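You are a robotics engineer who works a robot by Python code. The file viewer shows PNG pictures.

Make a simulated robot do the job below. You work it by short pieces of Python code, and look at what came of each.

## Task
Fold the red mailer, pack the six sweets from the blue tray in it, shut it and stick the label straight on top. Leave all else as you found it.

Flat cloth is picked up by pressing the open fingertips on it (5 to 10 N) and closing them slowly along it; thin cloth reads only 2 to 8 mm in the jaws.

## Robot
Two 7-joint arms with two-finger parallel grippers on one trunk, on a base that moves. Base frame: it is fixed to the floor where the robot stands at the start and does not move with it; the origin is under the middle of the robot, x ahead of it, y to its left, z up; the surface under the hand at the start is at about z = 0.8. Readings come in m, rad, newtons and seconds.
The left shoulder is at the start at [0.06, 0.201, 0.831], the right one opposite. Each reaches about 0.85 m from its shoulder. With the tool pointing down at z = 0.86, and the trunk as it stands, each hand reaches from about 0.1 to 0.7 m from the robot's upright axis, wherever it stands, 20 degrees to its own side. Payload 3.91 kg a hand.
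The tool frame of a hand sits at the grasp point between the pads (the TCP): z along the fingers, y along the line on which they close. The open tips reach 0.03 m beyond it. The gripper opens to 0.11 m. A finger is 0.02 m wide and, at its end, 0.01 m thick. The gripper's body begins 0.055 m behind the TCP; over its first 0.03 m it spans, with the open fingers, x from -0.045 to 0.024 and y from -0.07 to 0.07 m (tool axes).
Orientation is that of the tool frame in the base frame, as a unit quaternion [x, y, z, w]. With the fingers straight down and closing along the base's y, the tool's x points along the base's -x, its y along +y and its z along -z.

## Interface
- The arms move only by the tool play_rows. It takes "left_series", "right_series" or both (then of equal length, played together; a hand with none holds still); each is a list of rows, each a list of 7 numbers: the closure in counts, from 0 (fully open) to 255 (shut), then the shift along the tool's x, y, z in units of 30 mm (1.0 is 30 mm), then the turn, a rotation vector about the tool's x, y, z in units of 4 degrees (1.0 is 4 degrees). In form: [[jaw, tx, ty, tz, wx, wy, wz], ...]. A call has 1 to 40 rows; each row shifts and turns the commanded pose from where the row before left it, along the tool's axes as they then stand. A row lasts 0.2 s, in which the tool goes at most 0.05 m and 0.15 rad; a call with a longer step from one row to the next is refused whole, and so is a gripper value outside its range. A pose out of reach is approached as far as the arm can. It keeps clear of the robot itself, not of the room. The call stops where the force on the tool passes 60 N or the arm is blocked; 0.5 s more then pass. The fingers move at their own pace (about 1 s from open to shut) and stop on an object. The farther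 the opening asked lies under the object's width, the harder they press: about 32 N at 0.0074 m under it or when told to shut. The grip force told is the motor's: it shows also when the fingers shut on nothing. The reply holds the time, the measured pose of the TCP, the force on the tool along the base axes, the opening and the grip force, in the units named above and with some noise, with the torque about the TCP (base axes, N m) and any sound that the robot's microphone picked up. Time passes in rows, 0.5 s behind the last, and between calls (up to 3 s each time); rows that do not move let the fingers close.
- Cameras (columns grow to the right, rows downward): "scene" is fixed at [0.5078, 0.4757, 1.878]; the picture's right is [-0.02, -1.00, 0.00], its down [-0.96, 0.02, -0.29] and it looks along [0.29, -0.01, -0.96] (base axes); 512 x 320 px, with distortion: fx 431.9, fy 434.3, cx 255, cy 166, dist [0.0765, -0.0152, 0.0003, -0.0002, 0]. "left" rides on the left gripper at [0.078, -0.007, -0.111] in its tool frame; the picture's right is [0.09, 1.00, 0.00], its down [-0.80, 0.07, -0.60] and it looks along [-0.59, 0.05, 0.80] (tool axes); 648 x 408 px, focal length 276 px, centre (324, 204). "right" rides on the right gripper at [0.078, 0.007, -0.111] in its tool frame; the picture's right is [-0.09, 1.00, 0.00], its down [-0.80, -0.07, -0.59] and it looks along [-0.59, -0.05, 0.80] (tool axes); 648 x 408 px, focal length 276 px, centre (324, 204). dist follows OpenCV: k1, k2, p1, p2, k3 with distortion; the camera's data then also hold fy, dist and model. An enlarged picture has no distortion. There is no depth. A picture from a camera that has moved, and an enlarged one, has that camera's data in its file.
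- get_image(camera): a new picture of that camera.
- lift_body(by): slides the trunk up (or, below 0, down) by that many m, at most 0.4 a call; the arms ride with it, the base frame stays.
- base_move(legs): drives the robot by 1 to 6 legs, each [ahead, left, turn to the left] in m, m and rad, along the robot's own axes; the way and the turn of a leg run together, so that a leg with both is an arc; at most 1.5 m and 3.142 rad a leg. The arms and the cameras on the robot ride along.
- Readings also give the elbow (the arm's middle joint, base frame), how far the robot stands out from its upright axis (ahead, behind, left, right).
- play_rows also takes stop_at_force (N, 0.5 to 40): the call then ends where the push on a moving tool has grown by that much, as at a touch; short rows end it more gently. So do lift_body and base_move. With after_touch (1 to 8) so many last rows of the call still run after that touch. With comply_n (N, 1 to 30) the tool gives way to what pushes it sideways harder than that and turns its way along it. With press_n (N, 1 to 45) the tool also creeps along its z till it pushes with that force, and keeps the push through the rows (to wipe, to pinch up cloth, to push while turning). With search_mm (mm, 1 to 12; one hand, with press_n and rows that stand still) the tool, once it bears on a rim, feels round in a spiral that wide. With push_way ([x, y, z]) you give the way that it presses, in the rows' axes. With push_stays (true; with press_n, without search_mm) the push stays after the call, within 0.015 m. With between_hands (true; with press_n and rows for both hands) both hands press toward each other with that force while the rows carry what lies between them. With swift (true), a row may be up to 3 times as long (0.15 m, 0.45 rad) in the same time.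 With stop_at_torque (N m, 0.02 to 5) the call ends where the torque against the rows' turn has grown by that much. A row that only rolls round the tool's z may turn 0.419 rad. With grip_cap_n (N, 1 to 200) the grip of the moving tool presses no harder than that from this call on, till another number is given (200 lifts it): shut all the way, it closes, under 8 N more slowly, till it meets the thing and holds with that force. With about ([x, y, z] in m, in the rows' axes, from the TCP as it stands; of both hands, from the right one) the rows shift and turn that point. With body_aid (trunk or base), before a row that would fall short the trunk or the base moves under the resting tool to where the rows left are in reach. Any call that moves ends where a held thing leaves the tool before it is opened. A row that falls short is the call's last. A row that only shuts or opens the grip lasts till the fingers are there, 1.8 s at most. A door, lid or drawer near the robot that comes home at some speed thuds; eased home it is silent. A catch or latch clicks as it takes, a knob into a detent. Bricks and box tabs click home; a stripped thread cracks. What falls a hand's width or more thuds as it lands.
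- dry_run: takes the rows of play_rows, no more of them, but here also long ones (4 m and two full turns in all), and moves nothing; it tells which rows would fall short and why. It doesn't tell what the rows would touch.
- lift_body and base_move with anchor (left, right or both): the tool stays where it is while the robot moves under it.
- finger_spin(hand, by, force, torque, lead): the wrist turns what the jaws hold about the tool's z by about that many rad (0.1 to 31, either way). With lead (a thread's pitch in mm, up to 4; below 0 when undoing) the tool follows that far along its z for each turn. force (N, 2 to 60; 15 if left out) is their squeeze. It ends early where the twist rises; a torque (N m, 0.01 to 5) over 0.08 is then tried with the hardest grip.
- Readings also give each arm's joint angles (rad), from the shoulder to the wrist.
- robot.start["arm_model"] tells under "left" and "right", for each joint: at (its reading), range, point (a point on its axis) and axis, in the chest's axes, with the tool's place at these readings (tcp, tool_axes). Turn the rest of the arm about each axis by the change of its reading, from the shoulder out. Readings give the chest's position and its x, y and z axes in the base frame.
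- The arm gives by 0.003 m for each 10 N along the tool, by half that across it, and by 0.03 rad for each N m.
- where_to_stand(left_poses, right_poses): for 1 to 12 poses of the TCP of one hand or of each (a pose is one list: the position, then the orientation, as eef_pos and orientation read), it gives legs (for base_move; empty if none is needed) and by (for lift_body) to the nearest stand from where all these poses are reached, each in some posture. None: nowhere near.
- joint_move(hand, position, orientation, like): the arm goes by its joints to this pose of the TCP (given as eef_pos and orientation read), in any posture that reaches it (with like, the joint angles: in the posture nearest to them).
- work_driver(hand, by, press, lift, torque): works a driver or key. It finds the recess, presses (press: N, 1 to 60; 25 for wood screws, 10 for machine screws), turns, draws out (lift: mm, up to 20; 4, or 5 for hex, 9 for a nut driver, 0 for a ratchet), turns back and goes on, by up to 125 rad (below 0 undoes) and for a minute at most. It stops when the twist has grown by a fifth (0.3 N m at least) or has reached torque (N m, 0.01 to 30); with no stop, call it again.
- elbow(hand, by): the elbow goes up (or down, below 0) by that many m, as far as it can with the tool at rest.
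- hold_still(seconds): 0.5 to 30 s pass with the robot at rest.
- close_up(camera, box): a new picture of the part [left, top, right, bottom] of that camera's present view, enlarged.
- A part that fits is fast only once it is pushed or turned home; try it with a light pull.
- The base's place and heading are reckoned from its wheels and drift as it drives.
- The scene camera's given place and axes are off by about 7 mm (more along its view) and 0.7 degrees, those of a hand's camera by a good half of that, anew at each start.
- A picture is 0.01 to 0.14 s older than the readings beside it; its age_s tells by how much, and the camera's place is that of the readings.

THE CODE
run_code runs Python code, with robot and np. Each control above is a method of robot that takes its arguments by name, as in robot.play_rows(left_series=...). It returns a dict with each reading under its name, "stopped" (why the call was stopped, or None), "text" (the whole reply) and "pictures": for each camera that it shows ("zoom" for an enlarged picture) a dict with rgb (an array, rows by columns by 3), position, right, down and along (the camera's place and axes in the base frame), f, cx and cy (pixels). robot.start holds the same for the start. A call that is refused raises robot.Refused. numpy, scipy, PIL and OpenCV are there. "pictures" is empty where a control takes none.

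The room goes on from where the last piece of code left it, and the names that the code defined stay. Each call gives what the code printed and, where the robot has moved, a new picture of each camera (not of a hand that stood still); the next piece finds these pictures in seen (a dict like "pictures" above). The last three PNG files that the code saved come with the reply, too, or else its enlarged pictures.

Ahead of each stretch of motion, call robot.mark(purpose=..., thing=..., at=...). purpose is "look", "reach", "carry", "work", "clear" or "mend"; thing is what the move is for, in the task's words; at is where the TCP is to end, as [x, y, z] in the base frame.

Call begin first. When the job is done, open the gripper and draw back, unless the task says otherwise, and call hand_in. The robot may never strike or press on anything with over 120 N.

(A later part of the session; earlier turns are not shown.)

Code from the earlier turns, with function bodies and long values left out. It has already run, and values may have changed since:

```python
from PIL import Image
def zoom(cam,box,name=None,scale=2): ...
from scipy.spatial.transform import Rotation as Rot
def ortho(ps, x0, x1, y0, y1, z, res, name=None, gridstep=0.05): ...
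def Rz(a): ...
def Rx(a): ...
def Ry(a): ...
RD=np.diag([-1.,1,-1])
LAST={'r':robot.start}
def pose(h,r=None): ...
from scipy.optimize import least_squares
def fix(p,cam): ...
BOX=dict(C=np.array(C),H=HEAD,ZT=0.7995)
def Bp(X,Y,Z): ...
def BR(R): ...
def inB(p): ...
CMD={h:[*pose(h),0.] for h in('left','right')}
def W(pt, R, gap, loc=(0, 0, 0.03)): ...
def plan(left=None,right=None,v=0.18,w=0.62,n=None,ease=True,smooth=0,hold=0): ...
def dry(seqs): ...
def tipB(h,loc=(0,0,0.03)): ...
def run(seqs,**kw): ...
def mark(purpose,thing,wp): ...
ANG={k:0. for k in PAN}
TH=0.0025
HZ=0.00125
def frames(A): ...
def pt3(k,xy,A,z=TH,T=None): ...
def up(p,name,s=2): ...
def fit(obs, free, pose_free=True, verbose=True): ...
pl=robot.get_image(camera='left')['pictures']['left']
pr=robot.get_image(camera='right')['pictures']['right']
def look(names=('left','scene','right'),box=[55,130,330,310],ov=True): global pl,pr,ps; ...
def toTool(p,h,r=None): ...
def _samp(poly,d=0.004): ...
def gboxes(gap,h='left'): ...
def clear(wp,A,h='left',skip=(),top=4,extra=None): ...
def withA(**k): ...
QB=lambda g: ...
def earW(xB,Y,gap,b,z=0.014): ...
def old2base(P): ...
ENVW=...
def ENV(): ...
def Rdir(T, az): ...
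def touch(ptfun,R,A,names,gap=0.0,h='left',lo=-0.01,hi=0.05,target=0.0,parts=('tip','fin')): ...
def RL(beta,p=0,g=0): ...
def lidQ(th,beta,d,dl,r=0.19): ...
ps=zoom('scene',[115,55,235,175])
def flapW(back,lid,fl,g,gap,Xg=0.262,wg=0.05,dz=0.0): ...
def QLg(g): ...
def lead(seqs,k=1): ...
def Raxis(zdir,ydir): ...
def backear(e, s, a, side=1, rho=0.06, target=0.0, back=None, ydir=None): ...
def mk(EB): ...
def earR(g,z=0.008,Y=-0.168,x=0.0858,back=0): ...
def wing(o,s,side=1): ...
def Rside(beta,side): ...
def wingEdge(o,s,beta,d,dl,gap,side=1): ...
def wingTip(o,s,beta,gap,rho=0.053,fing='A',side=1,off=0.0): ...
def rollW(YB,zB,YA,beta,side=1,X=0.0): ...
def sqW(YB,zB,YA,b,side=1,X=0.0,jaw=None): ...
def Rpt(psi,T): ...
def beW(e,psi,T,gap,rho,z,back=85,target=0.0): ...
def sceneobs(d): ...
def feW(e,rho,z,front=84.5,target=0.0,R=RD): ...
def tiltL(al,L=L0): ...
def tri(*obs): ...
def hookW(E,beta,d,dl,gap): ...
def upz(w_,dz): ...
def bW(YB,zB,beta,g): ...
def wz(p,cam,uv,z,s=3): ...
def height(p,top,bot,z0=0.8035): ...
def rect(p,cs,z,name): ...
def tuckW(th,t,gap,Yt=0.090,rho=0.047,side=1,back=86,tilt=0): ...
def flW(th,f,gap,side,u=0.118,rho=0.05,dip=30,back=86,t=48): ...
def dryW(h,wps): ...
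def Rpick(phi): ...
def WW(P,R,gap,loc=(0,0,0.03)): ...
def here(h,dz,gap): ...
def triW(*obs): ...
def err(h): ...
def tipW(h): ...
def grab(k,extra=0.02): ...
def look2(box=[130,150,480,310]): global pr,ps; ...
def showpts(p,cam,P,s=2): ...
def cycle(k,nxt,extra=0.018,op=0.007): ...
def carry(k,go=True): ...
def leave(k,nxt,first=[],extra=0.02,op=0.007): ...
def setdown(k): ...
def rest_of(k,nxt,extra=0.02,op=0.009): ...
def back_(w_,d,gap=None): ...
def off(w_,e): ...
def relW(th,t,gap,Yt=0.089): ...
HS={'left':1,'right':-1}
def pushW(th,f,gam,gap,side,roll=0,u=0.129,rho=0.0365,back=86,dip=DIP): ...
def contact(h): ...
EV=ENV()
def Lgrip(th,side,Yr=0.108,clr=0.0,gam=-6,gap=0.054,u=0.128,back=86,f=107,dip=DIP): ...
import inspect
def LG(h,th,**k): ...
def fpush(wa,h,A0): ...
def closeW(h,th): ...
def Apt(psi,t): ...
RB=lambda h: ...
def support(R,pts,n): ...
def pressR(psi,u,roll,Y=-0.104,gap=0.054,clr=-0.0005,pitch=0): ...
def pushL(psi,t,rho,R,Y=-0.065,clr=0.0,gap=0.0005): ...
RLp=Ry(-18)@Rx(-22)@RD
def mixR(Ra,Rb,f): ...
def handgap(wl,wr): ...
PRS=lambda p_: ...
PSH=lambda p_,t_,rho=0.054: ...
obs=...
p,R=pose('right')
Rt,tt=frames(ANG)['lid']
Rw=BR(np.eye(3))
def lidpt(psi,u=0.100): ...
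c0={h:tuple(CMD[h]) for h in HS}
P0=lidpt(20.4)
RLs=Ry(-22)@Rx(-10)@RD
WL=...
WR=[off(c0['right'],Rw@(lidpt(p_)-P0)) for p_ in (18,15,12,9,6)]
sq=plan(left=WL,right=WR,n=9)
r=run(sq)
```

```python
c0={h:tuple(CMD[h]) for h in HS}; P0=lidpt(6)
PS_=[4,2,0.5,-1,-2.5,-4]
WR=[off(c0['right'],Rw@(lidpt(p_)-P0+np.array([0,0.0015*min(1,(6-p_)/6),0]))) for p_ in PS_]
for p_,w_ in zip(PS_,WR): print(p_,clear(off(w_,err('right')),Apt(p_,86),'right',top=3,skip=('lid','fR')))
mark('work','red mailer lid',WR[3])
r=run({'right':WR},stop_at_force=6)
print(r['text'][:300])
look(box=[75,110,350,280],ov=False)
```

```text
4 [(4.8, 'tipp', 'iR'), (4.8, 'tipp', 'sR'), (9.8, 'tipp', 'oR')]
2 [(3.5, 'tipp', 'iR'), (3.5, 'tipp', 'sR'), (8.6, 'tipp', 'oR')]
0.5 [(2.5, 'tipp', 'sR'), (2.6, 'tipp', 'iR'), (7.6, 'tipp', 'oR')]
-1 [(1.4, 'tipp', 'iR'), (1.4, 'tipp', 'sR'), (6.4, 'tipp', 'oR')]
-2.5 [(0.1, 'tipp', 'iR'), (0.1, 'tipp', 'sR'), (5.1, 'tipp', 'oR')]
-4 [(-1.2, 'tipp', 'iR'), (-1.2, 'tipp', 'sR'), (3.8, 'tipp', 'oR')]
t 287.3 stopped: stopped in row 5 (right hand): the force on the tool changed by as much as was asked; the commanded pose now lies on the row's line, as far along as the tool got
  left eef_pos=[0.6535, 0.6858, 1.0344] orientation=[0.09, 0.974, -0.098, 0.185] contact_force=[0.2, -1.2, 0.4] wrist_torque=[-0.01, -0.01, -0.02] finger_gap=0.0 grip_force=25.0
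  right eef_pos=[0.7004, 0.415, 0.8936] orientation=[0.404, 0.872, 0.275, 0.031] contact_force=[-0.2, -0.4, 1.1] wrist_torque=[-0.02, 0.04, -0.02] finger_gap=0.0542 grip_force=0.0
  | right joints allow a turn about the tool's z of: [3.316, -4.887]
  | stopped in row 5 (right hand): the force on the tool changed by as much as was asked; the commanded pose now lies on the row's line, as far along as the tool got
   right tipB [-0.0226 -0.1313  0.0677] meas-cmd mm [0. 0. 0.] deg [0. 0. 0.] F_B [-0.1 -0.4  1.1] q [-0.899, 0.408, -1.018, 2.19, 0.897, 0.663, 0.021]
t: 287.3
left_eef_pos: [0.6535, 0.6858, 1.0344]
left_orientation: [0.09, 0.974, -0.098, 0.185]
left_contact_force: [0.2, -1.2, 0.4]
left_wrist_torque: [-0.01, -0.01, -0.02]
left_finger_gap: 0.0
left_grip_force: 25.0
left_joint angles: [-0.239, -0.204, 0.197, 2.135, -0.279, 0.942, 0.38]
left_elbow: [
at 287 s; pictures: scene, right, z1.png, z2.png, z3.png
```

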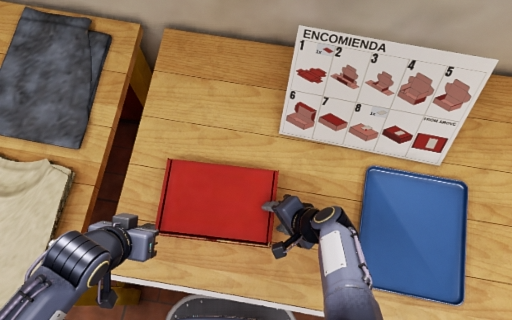

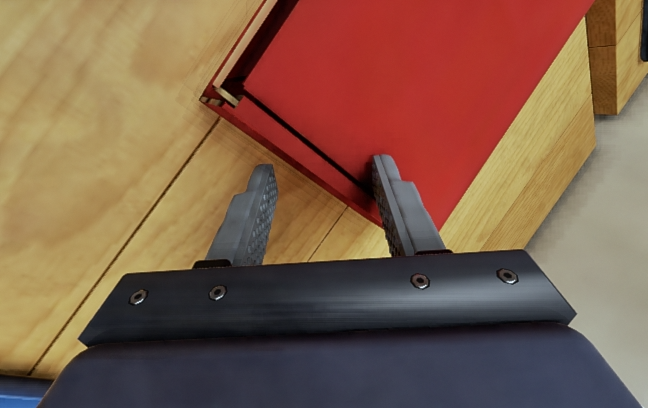

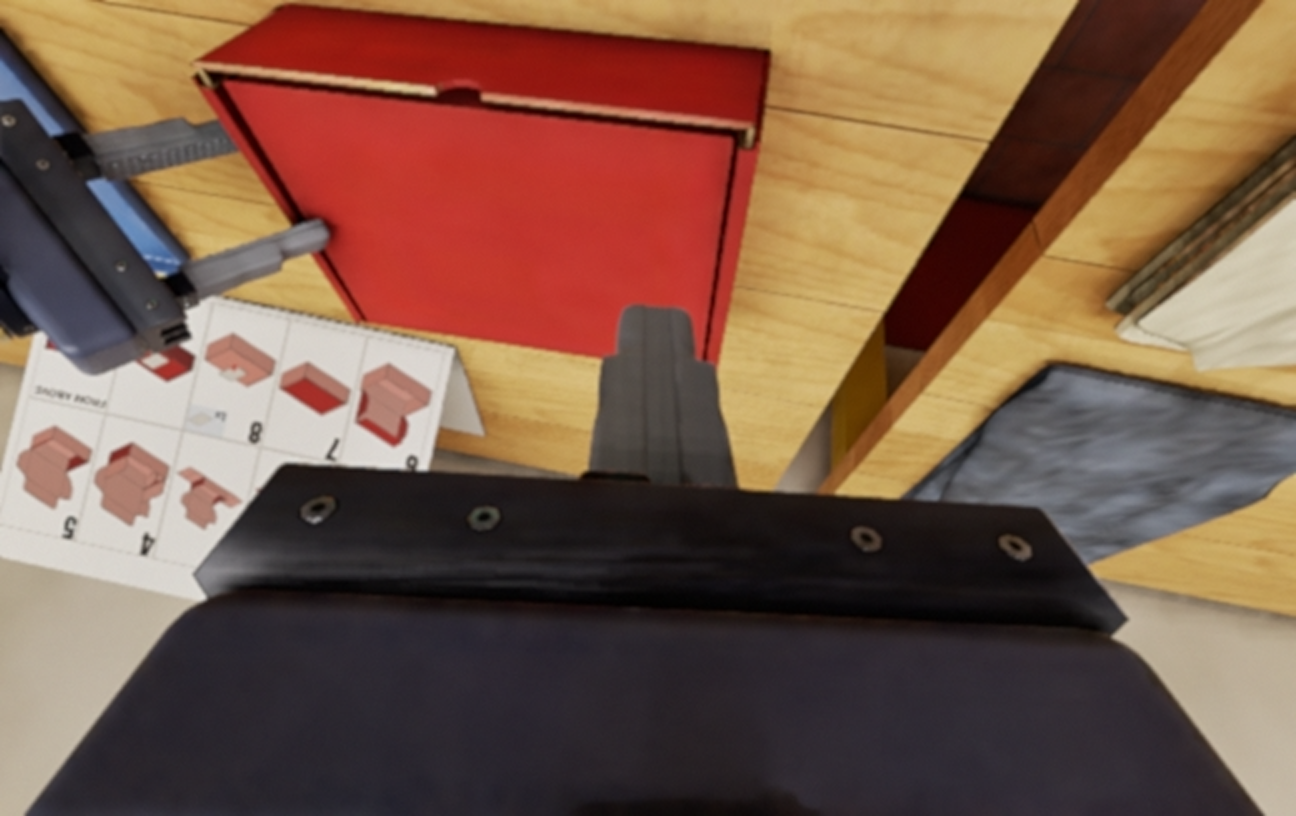

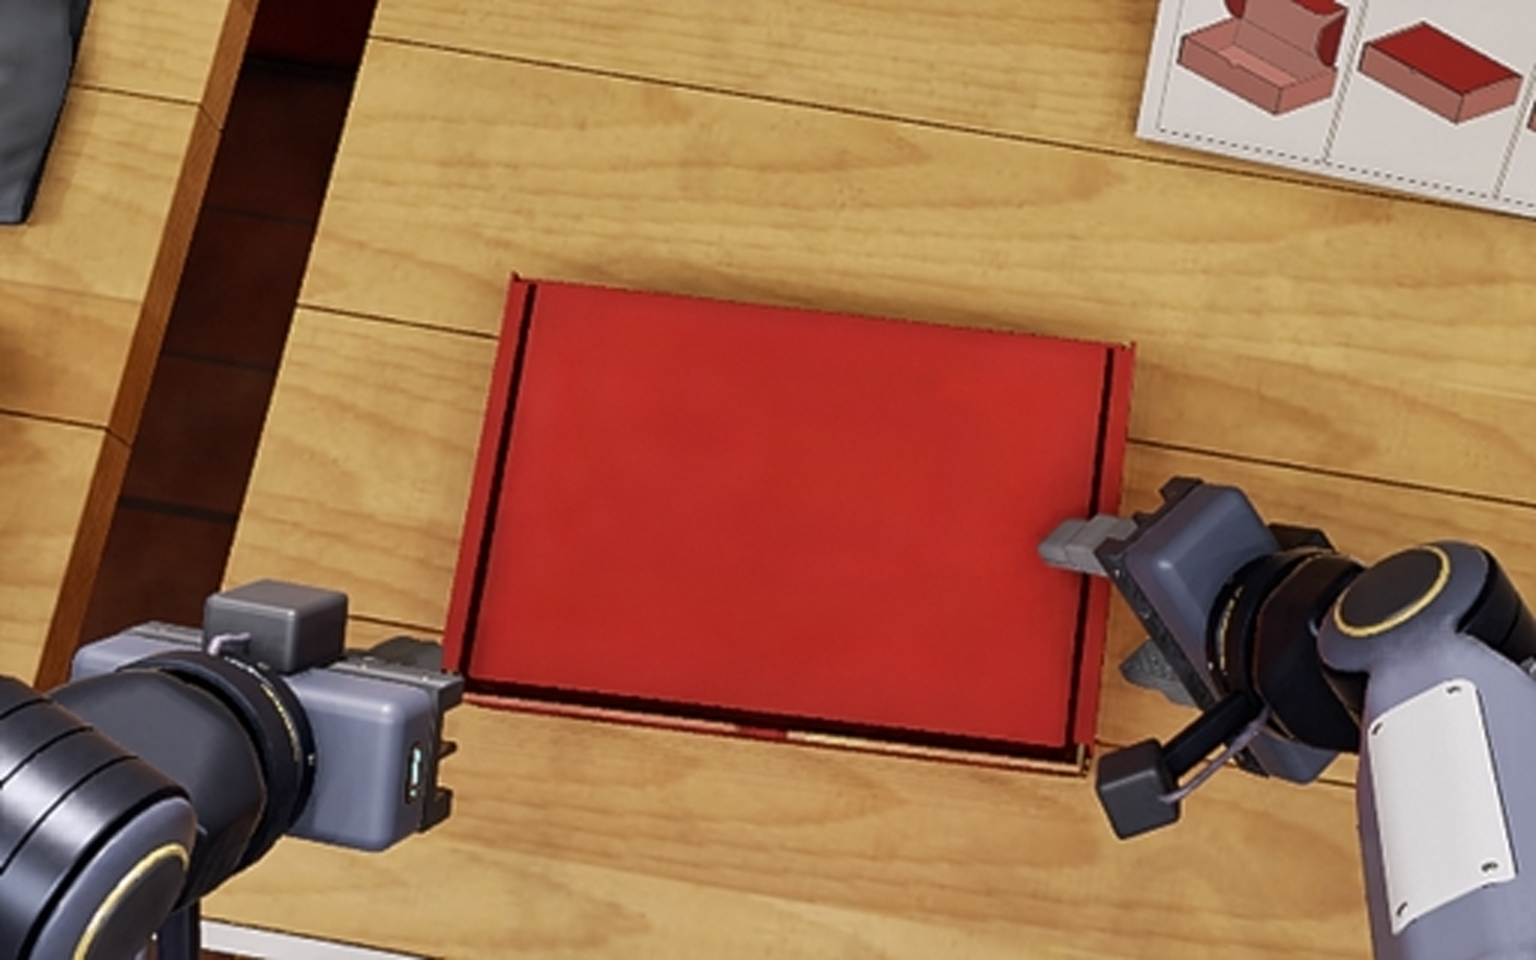

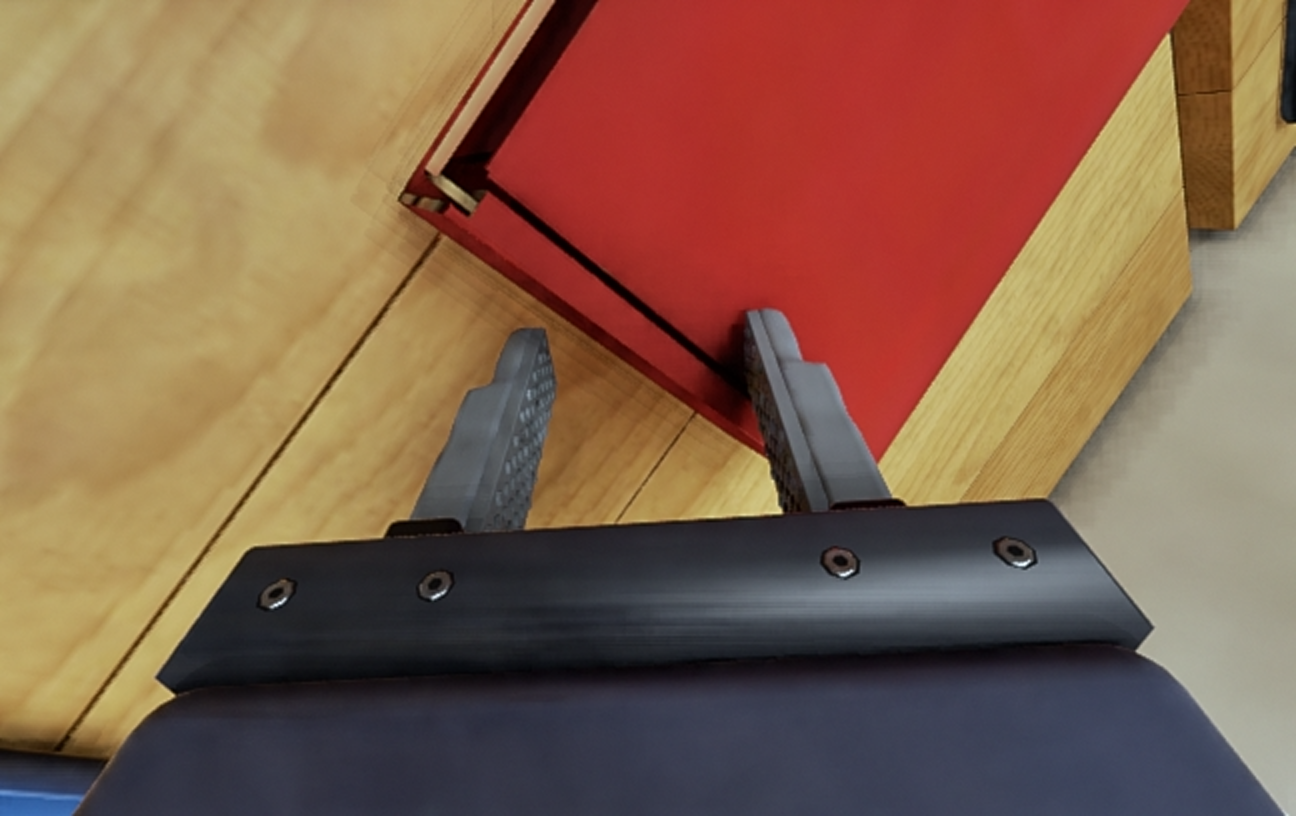

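```python
z=zoom('scene',[355,110,470,172],'z1.png',2)
print({k:type(v) for k,v in robot.start.items()})
for c in ('right','left'):
    p=robot.start['pictures'][c]; print(c,np.round(p['position'],3),np.round(p['along'],2))
up(robot.start['pictures']['right'],'z2.png',2)
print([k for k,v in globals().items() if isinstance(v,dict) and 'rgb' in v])
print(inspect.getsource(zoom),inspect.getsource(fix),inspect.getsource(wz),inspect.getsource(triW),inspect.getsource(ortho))
print({k:(np.round(v.min(0),2),np.round(v.max(0),2)) for k,v in ENVW.items()})
```

```text
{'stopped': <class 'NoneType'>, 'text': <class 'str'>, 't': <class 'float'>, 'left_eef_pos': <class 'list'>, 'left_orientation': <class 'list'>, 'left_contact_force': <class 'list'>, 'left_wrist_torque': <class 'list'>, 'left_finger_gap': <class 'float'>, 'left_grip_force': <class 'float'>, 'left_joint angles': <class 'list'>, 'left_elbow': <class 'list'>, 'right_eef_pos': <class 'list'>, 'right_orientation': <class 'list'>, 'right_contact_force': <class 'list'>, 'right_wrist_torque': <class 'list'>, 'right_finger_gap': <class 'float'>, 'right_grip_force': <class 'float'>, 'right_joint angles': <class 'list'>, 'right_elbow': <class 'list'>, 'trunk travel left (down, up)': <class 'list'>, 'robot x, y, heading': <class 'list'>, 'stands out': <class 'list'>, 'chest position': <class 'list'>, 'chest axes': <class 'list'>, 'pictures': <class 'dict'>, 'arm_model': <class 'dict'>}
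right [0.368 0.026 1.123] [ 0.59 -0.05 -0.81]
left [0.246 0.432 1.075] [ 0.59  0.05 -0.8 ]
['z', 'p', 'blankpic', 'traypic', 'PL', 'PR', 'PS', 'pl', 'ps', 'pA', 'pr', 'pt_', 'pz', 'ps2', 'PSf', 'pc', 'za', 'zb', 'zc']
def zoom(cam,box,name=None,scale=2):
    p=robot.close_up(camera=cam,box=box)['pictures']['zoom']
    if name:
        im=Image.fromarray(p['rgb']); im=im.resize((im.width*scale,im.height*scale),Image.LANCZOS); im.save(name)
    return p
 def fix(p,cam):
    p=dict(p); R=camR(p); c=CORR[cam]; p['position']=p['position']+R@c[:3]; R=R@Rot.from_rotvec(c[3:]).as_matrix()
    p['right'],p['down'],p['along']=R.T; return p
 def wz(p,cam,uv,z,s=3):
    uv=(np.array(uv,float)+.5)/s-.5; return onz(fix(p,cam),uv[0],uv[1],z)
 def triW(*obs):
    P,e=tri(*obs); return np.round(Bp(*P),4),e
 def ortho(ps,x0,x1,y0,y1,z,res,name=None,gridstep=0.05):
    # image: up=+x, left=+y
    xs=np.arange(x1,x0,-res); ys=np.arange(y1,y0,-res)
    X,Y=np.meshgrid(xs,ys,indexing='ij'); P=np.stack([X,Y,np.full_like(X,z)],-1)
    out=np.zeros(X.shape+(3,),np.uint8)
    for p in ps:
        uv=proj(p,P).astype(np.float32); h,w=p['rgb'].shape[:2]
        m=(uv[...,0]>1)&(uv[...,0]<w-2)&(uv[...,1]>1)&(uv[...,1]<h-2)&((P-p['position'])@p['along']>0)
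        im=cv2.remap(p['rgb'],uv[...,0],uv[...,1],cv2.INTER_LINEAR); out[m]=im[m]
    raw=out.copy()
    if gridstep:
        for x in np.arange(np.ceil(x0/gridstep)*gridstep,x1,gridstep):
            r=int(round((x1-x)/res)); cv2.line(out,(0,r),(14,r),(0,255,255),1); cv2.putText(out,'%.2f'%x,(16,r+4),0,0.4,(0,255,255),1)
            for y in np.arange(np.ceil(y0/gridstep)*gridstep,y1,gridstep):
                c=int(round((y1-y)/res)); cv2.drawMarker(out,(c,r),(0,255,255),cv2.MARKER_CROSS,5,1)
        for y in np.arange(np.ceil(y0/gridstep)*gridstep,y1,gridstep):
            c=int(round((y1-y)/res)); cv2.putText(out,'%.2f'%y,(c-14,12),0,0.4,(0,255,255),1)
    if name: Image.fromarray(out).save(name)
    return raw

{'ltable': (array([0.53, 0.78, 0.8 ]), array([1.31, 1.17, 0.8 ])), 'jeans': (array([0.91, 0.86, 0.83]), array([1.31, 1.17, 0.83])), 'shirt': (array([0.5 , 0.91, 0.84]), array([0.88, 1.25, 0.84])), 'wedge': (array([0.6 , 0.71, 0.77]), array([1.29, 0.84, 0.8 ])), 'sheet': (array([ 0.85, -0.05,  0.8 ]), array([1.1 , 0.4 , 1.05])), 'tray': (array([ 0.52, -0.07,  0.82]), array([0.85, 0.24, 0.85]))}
at 287 s; pictures: z1.png, z2.png
```

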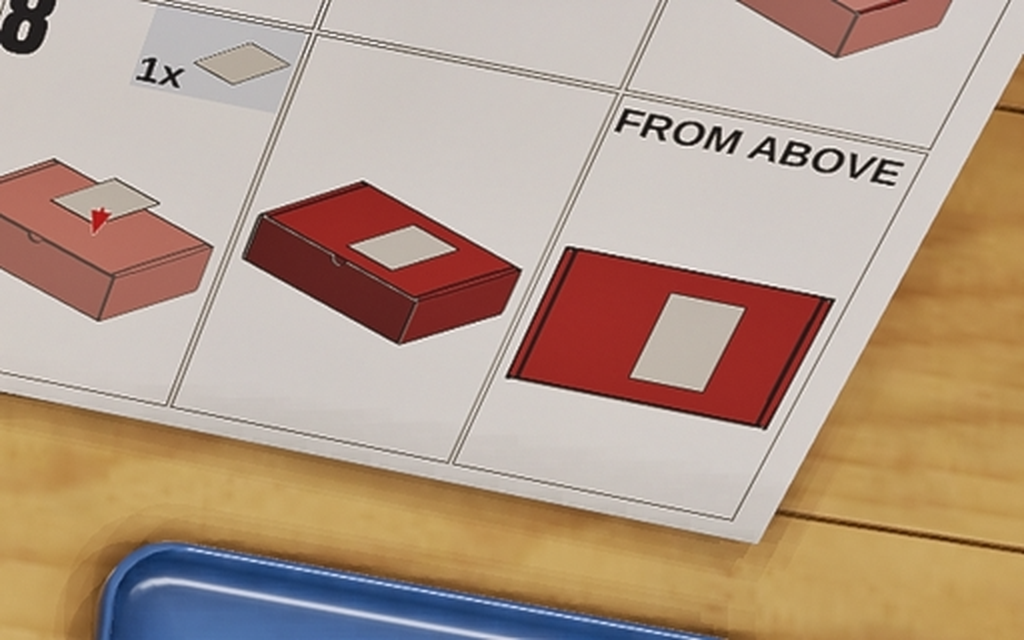

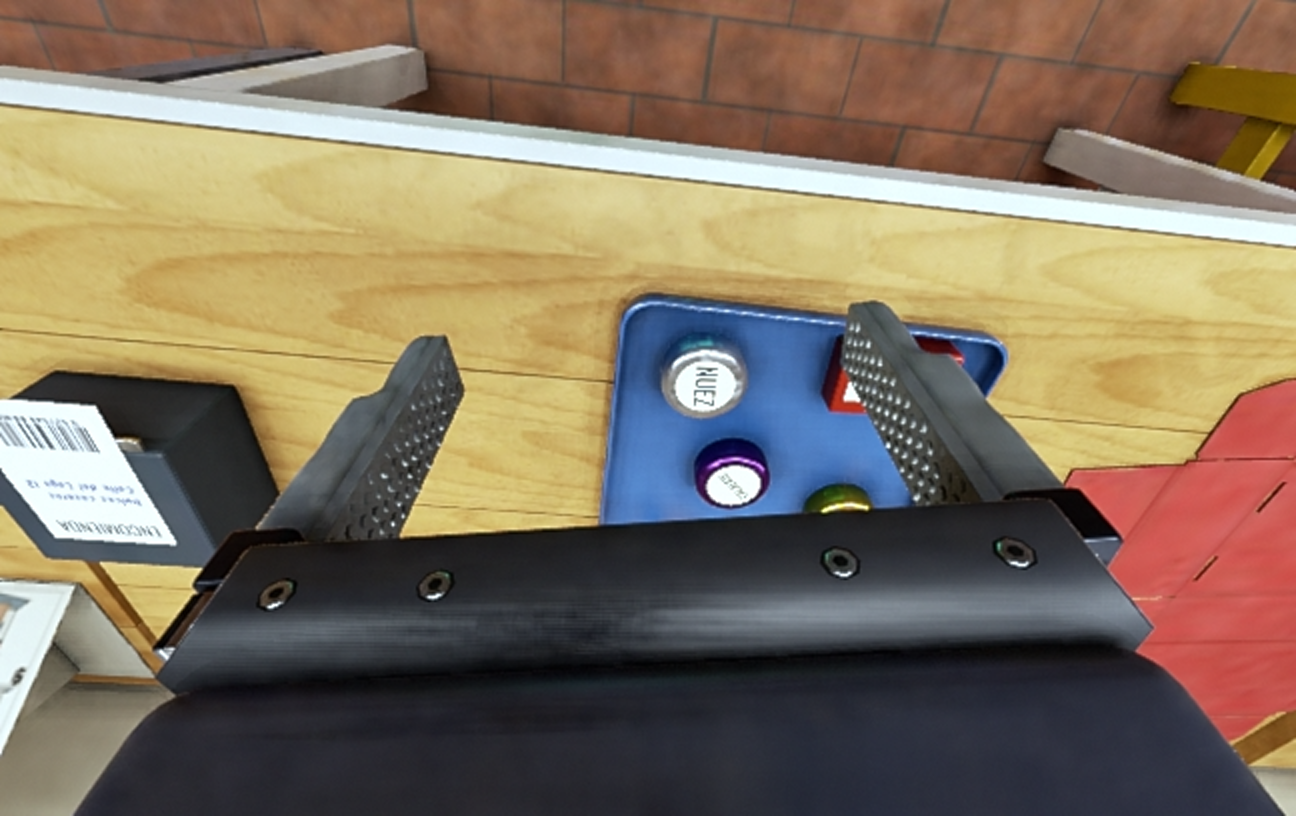

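```python
p0=robot.start['pictures']['right']
im=Image.fromarray(p0['rgb'][170:300,0:160]).resize((1280,1040),Image.LANCZOS); im.save('z1.png')
b1=wz(p0,'right',(236,384),0.8005,2); b2=wz(p0,'right',(56,371),0.8005,2); b3=wz(p0,'right',(277,490),0.8005,2); print(b1,b2,b3)
for z_ in np.arange(0.86,0.96,0.01): print(round(z_,3),np.round(wz(p0,'right',(163,452),z_,2),4),np.round(wz(p0,'right',(218,566),z_,2),4),np.round(wz(p0,'right',(48,558),z_,2),4))
```

```text
[ 0.55497411 -0.27738735  0.8005    ] [ 0.53436242 -0.39433803  0.8005    ] [ 0.65628827 -0.29820664  0.8005    ]
0.86 [ 0.5648 -0.2927  0.86  ] [ 0.6741 -0.319   0.86  ] [ 0.6547 -0.4373  0.86  ]
0.87 [ 0.5571 -0.2805  0.87  ] [ 0.6622 -0.3057  0.87  ] [ 0.6436 -0.4195  0.87  ]
0.88 [ 0.5495 -0.2683  0.88  ] [ 0.6504 -0.2925  0.88  ] [ 0.6326 -0.4018  0.88  ]
0.89 [ 0.5419 -0.256   0.89  ] [ 0.6386 -0.2793  0.89  ] [ 0.6215 -0.384   0.89  ]
0.9 [ 0.5343 -0.2438  0.9   ] [ 0.6268 -0.2661  0.9   ] [ 0.6104 -0.3662  0.9   ]
0.91 [ 0.5267 -0.2316  0.91  ] [ 0.615  -0.2528  0.91  ] [ 0.5994 -0.3485  0.91  ]
0.92 [ 0.5191 -0.2194  0.92  ] [ 0.6032 -0.2396  0.92  ] [ 0.5883 -0.3307  0.92  ]
0.93 [ 0.5114 -0.2072  0.93  ] [ 0.5914 -0.2264  0.93  ] [ 0.5772 -0.313   0.93  ]
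0.94 [ 0.5038 -0.195   0.94  ] [ 0.5796 -0.2132  0.94  ] [ 0.5662 -0.2952  0.94  ]
0.95 [ 0.4962 -0.1827  0.95  ] [ 0.5678 -0.1999  0.95  ] [ 0.5551 -0.2774  0.95  ]
at 287 s; pictures: z1.png
```

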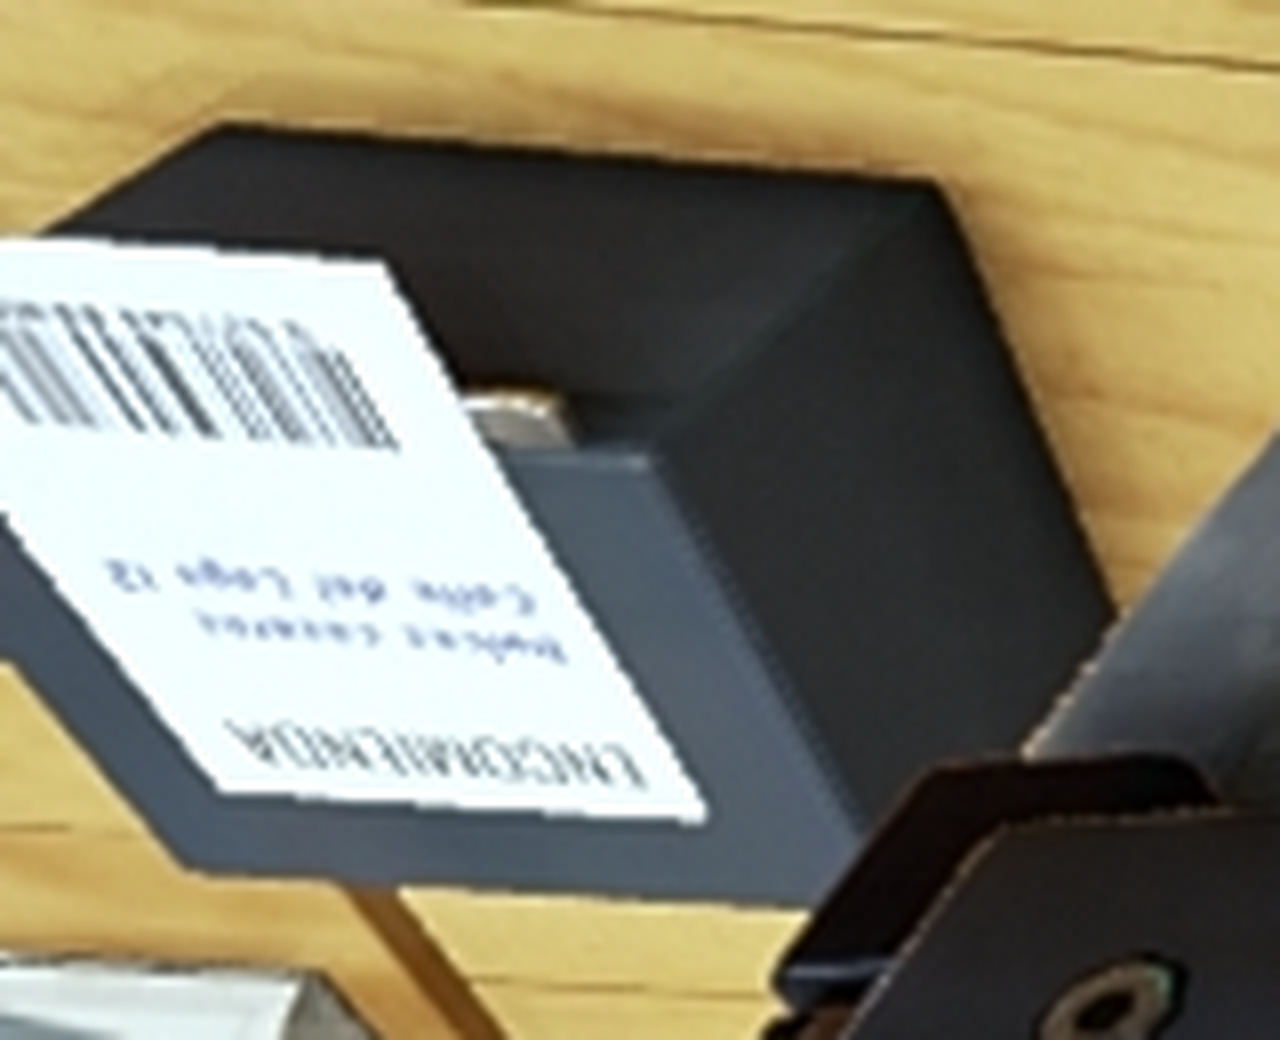

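```python
def c8(u,v): return ((u+0.5)/8-0.5,(v+0.5)/8-0.5+170)
for z_ in (0.872,0.874,0.877):
    P={k:np.round(wz(p0,'right',c8(*uv),z_,1),4) for k,uv in dict(nl=(385,263),fl=(706,820),fr=(219,789),n2=(0,236),peel=(557,398),top=(651,456),r2=(0,512)).items()}
    print(z_,P); d=P['fl']-P['nl']; e=P['fl']-P['fr']; print(' len',np.linalg.norm(d),np.degrees(np.arctan2(d[1],d[0])),'wid',np.linalg.norm(e),np.degrees(np.arctan2(e[1],e[0]))-90)
print(LAST['r']['text'])
print(robot.start['arm_model']['right'])
print(robot.start['text'][:1500])
```

```text
0.872 {'nl': array([ 0.52  , -0.2946,  0.872 ]), 'fl': array([ 0.6356, -0.3191,  0.872 ]), 'fr': array([ 0.6211, -0.3958,  0.872 ]), 'n2': array([ 0.5111, -0.3442,  0.872 ]), 'peel': array([ 0.545 , -0.2861,  0.872 ]), 'top': array([ 0.5568, -0.2792,  0.872 ]), 'r2': array([ 0.5591, -0.3838,  0.872 ])}
 len 0.1181677197884431 -11.966071223209731 wid 0.07805856775524389 -10.705326087476479
0.874 {'nl': array([ 0.5187, -0.2921,  0.874 ]), 'fl': array([ 0.6334, -0.3163,  0.874 ]), 'fr': array([ 0.619 , -0.3924,  0.874 ]), 'n2': array([ 0.51  , -0.3413,  0.874 ]), 'peel': array([ 0.5436, -0.2836,  0.874 ]), 'top': array([ 0.5553, -0.2767,  0.874 ]), 'r2': array([ 0.5576, -0.3805,  0.874 ])}
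 len 0.11722512529317246 -11.913830824578797 wid 0.07745043576378378 -10.715087561775775
0.877 {'nl': array([ 0.5169, -0.2882,  0.877 ]), 'fl': array([ 0.6301, -0.3121,  0.877 ]), 'fr': array([ 0.6159, -0.3873,  0.877 ]), 'n2': array([ 0.5082, -0.3368,  0.877 ]), 'peel': array([ 0.5414, -0.2798,  0.877 ]), 'top': array([ 0.553, -0.273,  0.877]), 'r2': array([ 0.5552, -0.3756,  0.877 ])}
 len 0.11569550553068167 -11.921815315737344 wid 0.07652894877103696 -10.6932410819161
t: 287.3
left_eef_pos: [0.6535, 0.6858, 1.0344]
left_orientation: [0.09, 0.974, -0.098, 0.185]
left_contact_force: [0.2, -1.2, 0.4]
left_wrist_torque: [-0.01, -0.01, -0.02]
left_finger_gap: 0.0
left_grip_force: 25.0
left_joint angles: [-0.239, -0.204, 0.197, 2.135, -0.279, 0.942, 0.38]
left_elbow: [0.3268, 0.8942, 1.2848]
right_eef_pos: [0.7004, 0.415, 0.8936]
right_orientation: [0.404, 0.872, 0.275, 0.031]
right_contact_force: [-0.2, -0.4, 1.1]
right_wrist_torque: [-0.02, 0.04, -0.02]
right_finger_gap: 0.0542
right_grip_force: 0.0
right_joint angles: [-0.899, 0.408, -1.018, 2.19, 0.897, 0.663, 0.021]
right_elbow: [0.4439, 0.3485, 1.3072]
right joints allow a turn about the tool's z of: [3.316, -4.887]
trunk travel left (down, up): [-0.425, 0.165]
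robot x, y, heading: [0.3119, 0.562, -0.064]
stands out: [0.437, 0.287, 0.402, 0.298]
chest position: [0.3134, 0.5655, 0.9801]
chest axes: [[0.9983, -0.0586, -0.0009], [0.0586, 0.9983, -0.0002], [0.0009, 0.0001, 1.0]]
stopped in row 5 (right hand): the force on the tool changed by as much as was asked; the commanded pose now lies on the row's line, as far along as the tool got
{'at': [-0.81664, 0.63617, -0.20193, 0.89343, -0.16476, 1.83102, 0.61488], 'range': [[-2.25147, 2.25147], [-1.46608, 2.05949], [-2.56563, 2.56563], [0.03491, 2.6529], [-2.86234, 2.86234], [-2.00713, 2.00713], [-3.00197, 3.00197]], 'point': [[0.0591, -0.1469, -0.151], [0.0589, -0.2023, 0.0001], [0.1, -0.1891, 0.0918], [0.196, -0.1583, 0.3059], [0.2747, -0.1027, 0.3318], [0.4421, 0.0155, 0.3868], [0.4422, 0.0156, 0.3168]], 'axis': [[0.0013, 0.3439, -0.939], [-0.7292, 0.6429, 0.2344], [0.4055, 0.13, 0.9048], [-0.6039, 0.7812, 0.1584], [0.7889, 0.5573, 0.2591], [-0.577, 0.8168, 0.0], [0.0016, 0.0011, -1.0]], 'slides': [False, False, False, False, False, False, False], 'tcp': [0.4424, 0.0158, 0.1818], 'tool_axes': [[-1.0, 0.0, -0.0016], [0.0, 1.0, 0.0011], [0.0016, 0.0011, -1.0]]}
t: 0.0
left_eef_pos: [0.3241, 0.4395, 0.9644]
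left_orientation: [0.0, 1.0, 0.0, -0.001]
left_contact_force: [-0.3, 0.1, -0.1]
left_wrist_torque: [-0.01, -0.01, 0.0]
left_finger_gap: 0.11
left_grip_force: 0.2
left_joint angles: [0.354, -0.066, -0.03, 1.436, -0.326, 1.634, -0.428]
left_elbow: [0.0371, 0.3105, 1.1508]
right_eef_pos: [0.4454, 0.0186, 1.0105]
right_orientation: [0.001, 1.0, -0.001, 0.0]
right_contact_force: [0.6, -0.4, 0.3]
right_wrist_torque: [-0.02, -0.03, 0.0]
right_finger_gap: 0.1101
right_grip_force: 0.0
right_joint angles: [-0.817, 0.635, -0.202, 0.894, -0.164, 1.831, 0.614]
right_elbow: [0.1969, -0.1558, 1.1381]
trunk travel left (down, up): [-0.275, 0.315]
robot x, y, heading: [-0.0003, -0.0003, -0.003]
stands out: [0.497, 0.287, 0.51, 0.298]
chest position: [0.0009, 0.0011, 0.8307]
chest axes: [[1.0, 0.0, -0.0013], [0.0, 1.0, -0.001], [0.0013, 0.001, 1.0]]
at 287 s; pictures: none, as the robot has not moved
```

```python
def fwdR(head,pitch,cam=1):
    # hand pointing along heading, pitched down; cam=+1: camera on the left
    z=np.array([1.,0,0]); x=np.array([0,cam,0.]); R=np.stack([x,np.cross(z,x),z],1)
    return Rz(head)@Ry(pitch)@R
LBN=np.array([0.512,-0.331,0.874]); LBH=-11.3
def pz_(w_): return [float(x) for x in np.r_[w_[0],Rot.from_matrix(w_[1]).as_quat()]]
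AM=robot.start['arm_model']
def FK(h,q):
    m=AM[h]; R=np.eye(3); t=np.zeros(3); pts=[]
    for i in range(7):
        Ri=Rot.from_rotvec(np.array(m['axis'][i])/np.linalg.norm(m['axis'][i])*(q[i]-m['at'][i])).as_matrix(); c=np.array(m['point'][i])
        pts.append(R@c+t); t=R@(c-Ri@c)+t; R=R@Ri
    return R@np.array(m['tcp'])+t,R@np.array(m['tool_axes']).T,pts
def IK(h,w_,stand,q0,reg=0.01):
    x,y,hd,zc=stand; Rc=Rz(np.degrees(hd)); p=Rc.T@(w_[0]-np.array([x+0.0015,y+0.0035,zc])); R=Rc.T@w_[1]; rg=np.array(AM[h]['range'])
    def res(q):
        pp,RR,_=FK(h,q); return np.r_[(pp-p)*10,Rot.from_matrix(RR@R.T).as_rotvec()*2,reg*(q-q0),0.02*((q-rg.mean(1))/(rg[:,1]-rg.mean(1)))**3]
    s=least_squares(res,np.clip(q0,rg[:,0]+0.06,rg[:,1]-0.06),bounds=(rg[:,0]+0.05,rg[:,1]-0.05)); _,_,pts=FK(h,s.x)
    return s.x,np.linalg.norm(s.fun[:6]),Rc@pts[3]+[x,y,zc]
q=np.array(LAST['r']['right_joint angles']); st=(0.3119,0.562,-0.064,0.9801)
print(IK('right',pose('right'),st,q),q)
for cam in (1,-1):
    d=Rz(LBH)@np.array([1,0,0])
    pin=WW(LBN+d*0.017,fwdR(LBH,0,cam),0.002); pre=WW(LBN-d*0.03+[0,0,0.0],fwdR(LBH,0,cam),0.03); hi=WW(LBN-d*0.03+[0,0.05,0.10],fwdR(LBH,10,cam),0.03)
    plc=WW(Bp(-0.037,0,0.099),fwdR(BOX['H'],9,cam),0.002); out=WW(Bp(-0.085,0,0.11),fwdR(BOX['H'],9,cam),0.02)
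    lp=W((0.03,0,0.083),Rx(-15)@Ry(-10)@RD,0.0005)
    print(cam,'turn from now',np.degrees(Rot.from_matrix(pin[1]@pose('right')[1].T).magnitude()))
    print(robot.where_to_stand(right_poses=[pz_(x) for x in(pin,pre,hi)])['text'])
    print(robot.where_to_stand(right_poses=[pz_(x) for x in(plc,out)],left_poses=[pz_(lp)])['text'])
    print(robot.where_to_stand(right_poses=[pz_(x) for x in(pin,pre,hi,plc,out)],left_poses=[pz_(lp)])['text'])
```

```text
(array([-0.86258245,  0.40727764, -0.97041871,  2.18574518,  0.88983334,
        0.65150321,  0.02408571]), np.float64(4.963594580044412e-05), array([0.44353572, 0.33960912, 1.30670531])) [-0.899  0.408 -1.018  2.19   0.897  0.663  0.021]
1 turn from now 82.46544595465124
legs: [[-0.075, -0.15, 0.0]]
by: 0.0
legs: []
by: 0.0
legs: [[-0.075, -0.15, 0.0]]
by: 0.0
-1 turn from now 161.68023239943963
legs: [[-0.075, -0.15, 0.0]]
by: 0.0
legs: []
by: 0.0
legs: [[-0.075, -0.15, 0.0]]
by: 0.0
at 287 s; pictures: scene
```

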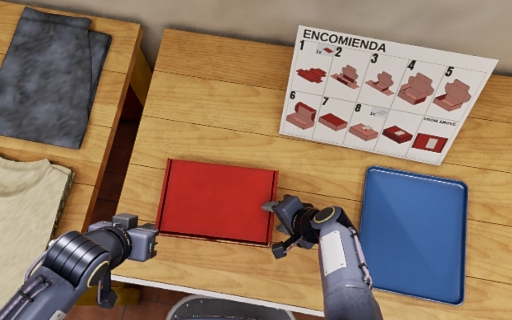

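```python
d=Rz(LBH)@np.array([1,0,0]); cam=1
pin=WW(LBN+d*0.017,fwdR(LBH,0,cam),0.002); pre=WW(LBN-d*0.03,fwdR(LBH,0,cam),0.03); hi=WW(LBN-d*0.05+[0,0.05,0.10],fwdR(LBH,10,cam),0.03)
plc=WW(Bp(-0.037,0,0.099),fwdR(BOX['H'],9,cam),0.002); out=WW(Bp(-0.085,0,0.11),fwdR(BOX['H'],9,cam),0.02)
mid=WW(np.array([0.64,0.12,0.96]),fwdR(-9,5,cam),0.002); lp=W((0.04,0,0.083),Rx(-15)@Ry(-10)@RD,0.0005)
qR=np.array(LAST['r']['right_joint angles']); qL=np.array(LAST['r']['left_joint angles'])
def evalst(st,verbose=False):
    q=qR.copy(); o=[]; rg=np.array(AM['right']['range'])
    for w_ in (mid,hi,pin,mid,plc,out):
        q,e,el=IK('right',w_,st,q); m=np.minimum(q-rg[:,0],rg[:,1]-q); o.append((e,m.min(),m.argmin(),el))
        if verbose: print(np.round(q,2),round(e,3),np.round(el,2))
    q,e,el=IK('left',lp,st,qL); rg=np.array(AM['left']['range']); m=np.minimum(q-rg[:,0],rg[:,1]-q)
    if verbose: print('left',np.round(q,2),round(e,3))
    return round(max(x[0] for x in o),3),round(min(x[1] for x in o),2),round(e,3),round(m.min(),2)
for x in (0.0,0.05,0.10,0.15,0.2):
    print(x,[(y,evalst((x,y,-0.064,0.98))) for y in (0.28,0.34,0.40)])
evalst((0.10,0.34,-0.064,0.98),True)
```

```text
0.0 [(0.28, (np.float64(0.202), np.float64(0.05), np.float64(0.411), np.float64(0.05))), (0.34, (np.float64(0.144), np.float64(0.05), np.float64(0.348), np.float64(0.05))), (0.4, (np.float64(0.222), np.float64(0.05), np.float64(0.321), np.float64(0.05)))]
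0.05 [(0.28, (np.float64(0.003), np.float64(0.23), np.float64(0.075), np.float64(0.05))), (0.34, (np.float64(0.0), np.float64(0.51), np.float64(0.01), np.float64(0.07))), (0.4, (np.float64(0.234), np.float64(0.05), np.float64(0.003), np.float64(0.19)))]
0.1 [(0.28, (np.float64(0.001), np.float64(0.37), np.float64(0.0), np.float64(0.65))), (0.34, (np.float64(0.0), np.float64(0.34), np.float64(0.0), np.float64(0.73))), (0.4, (np.float64(0.0), np.float64(0.35), np.float64(0.0), np.float64(0.78)))]
0.15 [(0.28, (np.float64(3.817), np.float64(0.05), np.float64(0.0), np.float64(0.82))), (0.34, (np.float64(0.0), np.float64(0.17), np.float64(0.0), np.float64(0.88))), (0.4, (np.float64(0.0), np.float64(0.18), np.float64(0.0), np.float64(0.92)))]
0.2 [(0.28, (np.float64(3.744), np.float64(0.05), np.float64(0.0), np.float64(0.93))), (0.34, (np.float64(3.243), np.float64(0.05), np.float64(0.0), np.float64(0.99))), (0.4, (np.float64(0.082), np.float64(0.05), np.float64(0.0), np.float64(1.03)))]
[-0.59  0.62 -0.54  2.32  0.25 -1.18  1.45] 0.0 [0.31 0.13 1.28]
[ 0.46  0.38 -0.96  1.91 -1.22 -1.35  2.27] 0.0 [ 0.25 -0.03  1.26]
[ 0.89  0.79 -0.44  1.55 -0.99 -1.42  2.1 ] 0.0 [ 0.28 -0.13  1.14]
[-0.15  0.55 -0.03  2.32  0.26 -1.25  1.16] 0.0 [0.32 0.05 1.26]
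[-0.83  1.47  0.25  1.02  1.04 -1.3   0.53] 0.0 [0.39 0.34 1.1 ]
[-0.97  1.39  0.12  1.15  1.2  -1.31  0.61] 0.0 [0.35 0.36 1.13]
left [ 0.17  0.94  0.16  0.78 -0.2   1.28 -0.12] 0.0
at 287 s; pictures: none, as the robot has not moved
```

```python
c0=tuple(CMD['right']); Rpin=fwdR(LBH,0,1); Rw=BR(np.eye(3))
w1=off(c0,Rw@np.array([0,-0.004,0.025])); Rm=mixR(c0[1],Rpin,0.3)
w2=WW(Bp(-0.01,-0.215,0.17),Rm,0.036)
sq=plan(right=[w1,w2],v=0.18)
for w_ in sq['right']: print(clear(w_,Apt(-1,86),'right',top=2,extra=EV))
dry(sq)
mark('clear','red mailer lid',w2)
r=run(sq)
look(box=[75,110,350,280],ov=False)
```

```text
[(10.1, 'tipm', 'oR'), (10.6, 'tipp', 'iR')]
[(23.2, 'tipm', 'sR'), (23.3, 'tipm', 'oR')]
[(45.7, 'tipm', 'oR'), (45.7, 'tipm', 'sR')]
[(69.9, 'tipm', 'oR'), (69.9, 'tipm', 'sR')]
[(93.9, 'tipm', 'oR'), (93.9, 'tipm', 'sR')]
[(106.3, 'tipm', 'oR'), (106.3, 'tipm', 'sR')]
dry(6 rows): every row is in reach
t 289.6 stopped: None
  left eef_pos=[0.6531, 0.6853, 1.0346] orientation=[0.09, 0.974, -0.098, 0.185] contact_force=[-0.3, 0.8, -0.2] wrist_torque=[-0.01, -0.02, 0.0] finger_gap=0.0 grip_force=24.6
  right eef_pos=[0.6924, 0.3329, 0.9928] orientation=[0.473, 0.787, 0.342, 0.2] contact_force=[-0.1, -0.3, 1.1] wrist_torque=[0.0, -0.01, 0.02] finger_gap=0.0355 grip_force=0.0
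  | right joints allow a turn about the tool's z of: [2.618, -5.061]
   right tipB [-0.0079 -0.2153  0.1717] meas-cmd mm [ 2.1 -0.4  1.9] deg [-0.6  0.4  0.1] F_B [-0.1 -0.3  1.1] q [-0.899, -0.309, -0.86, 2.288, -0.248, 0.393, 1.082]
at 290 s; pictures: scene, right, z1.png, z2.png, z3.png
```

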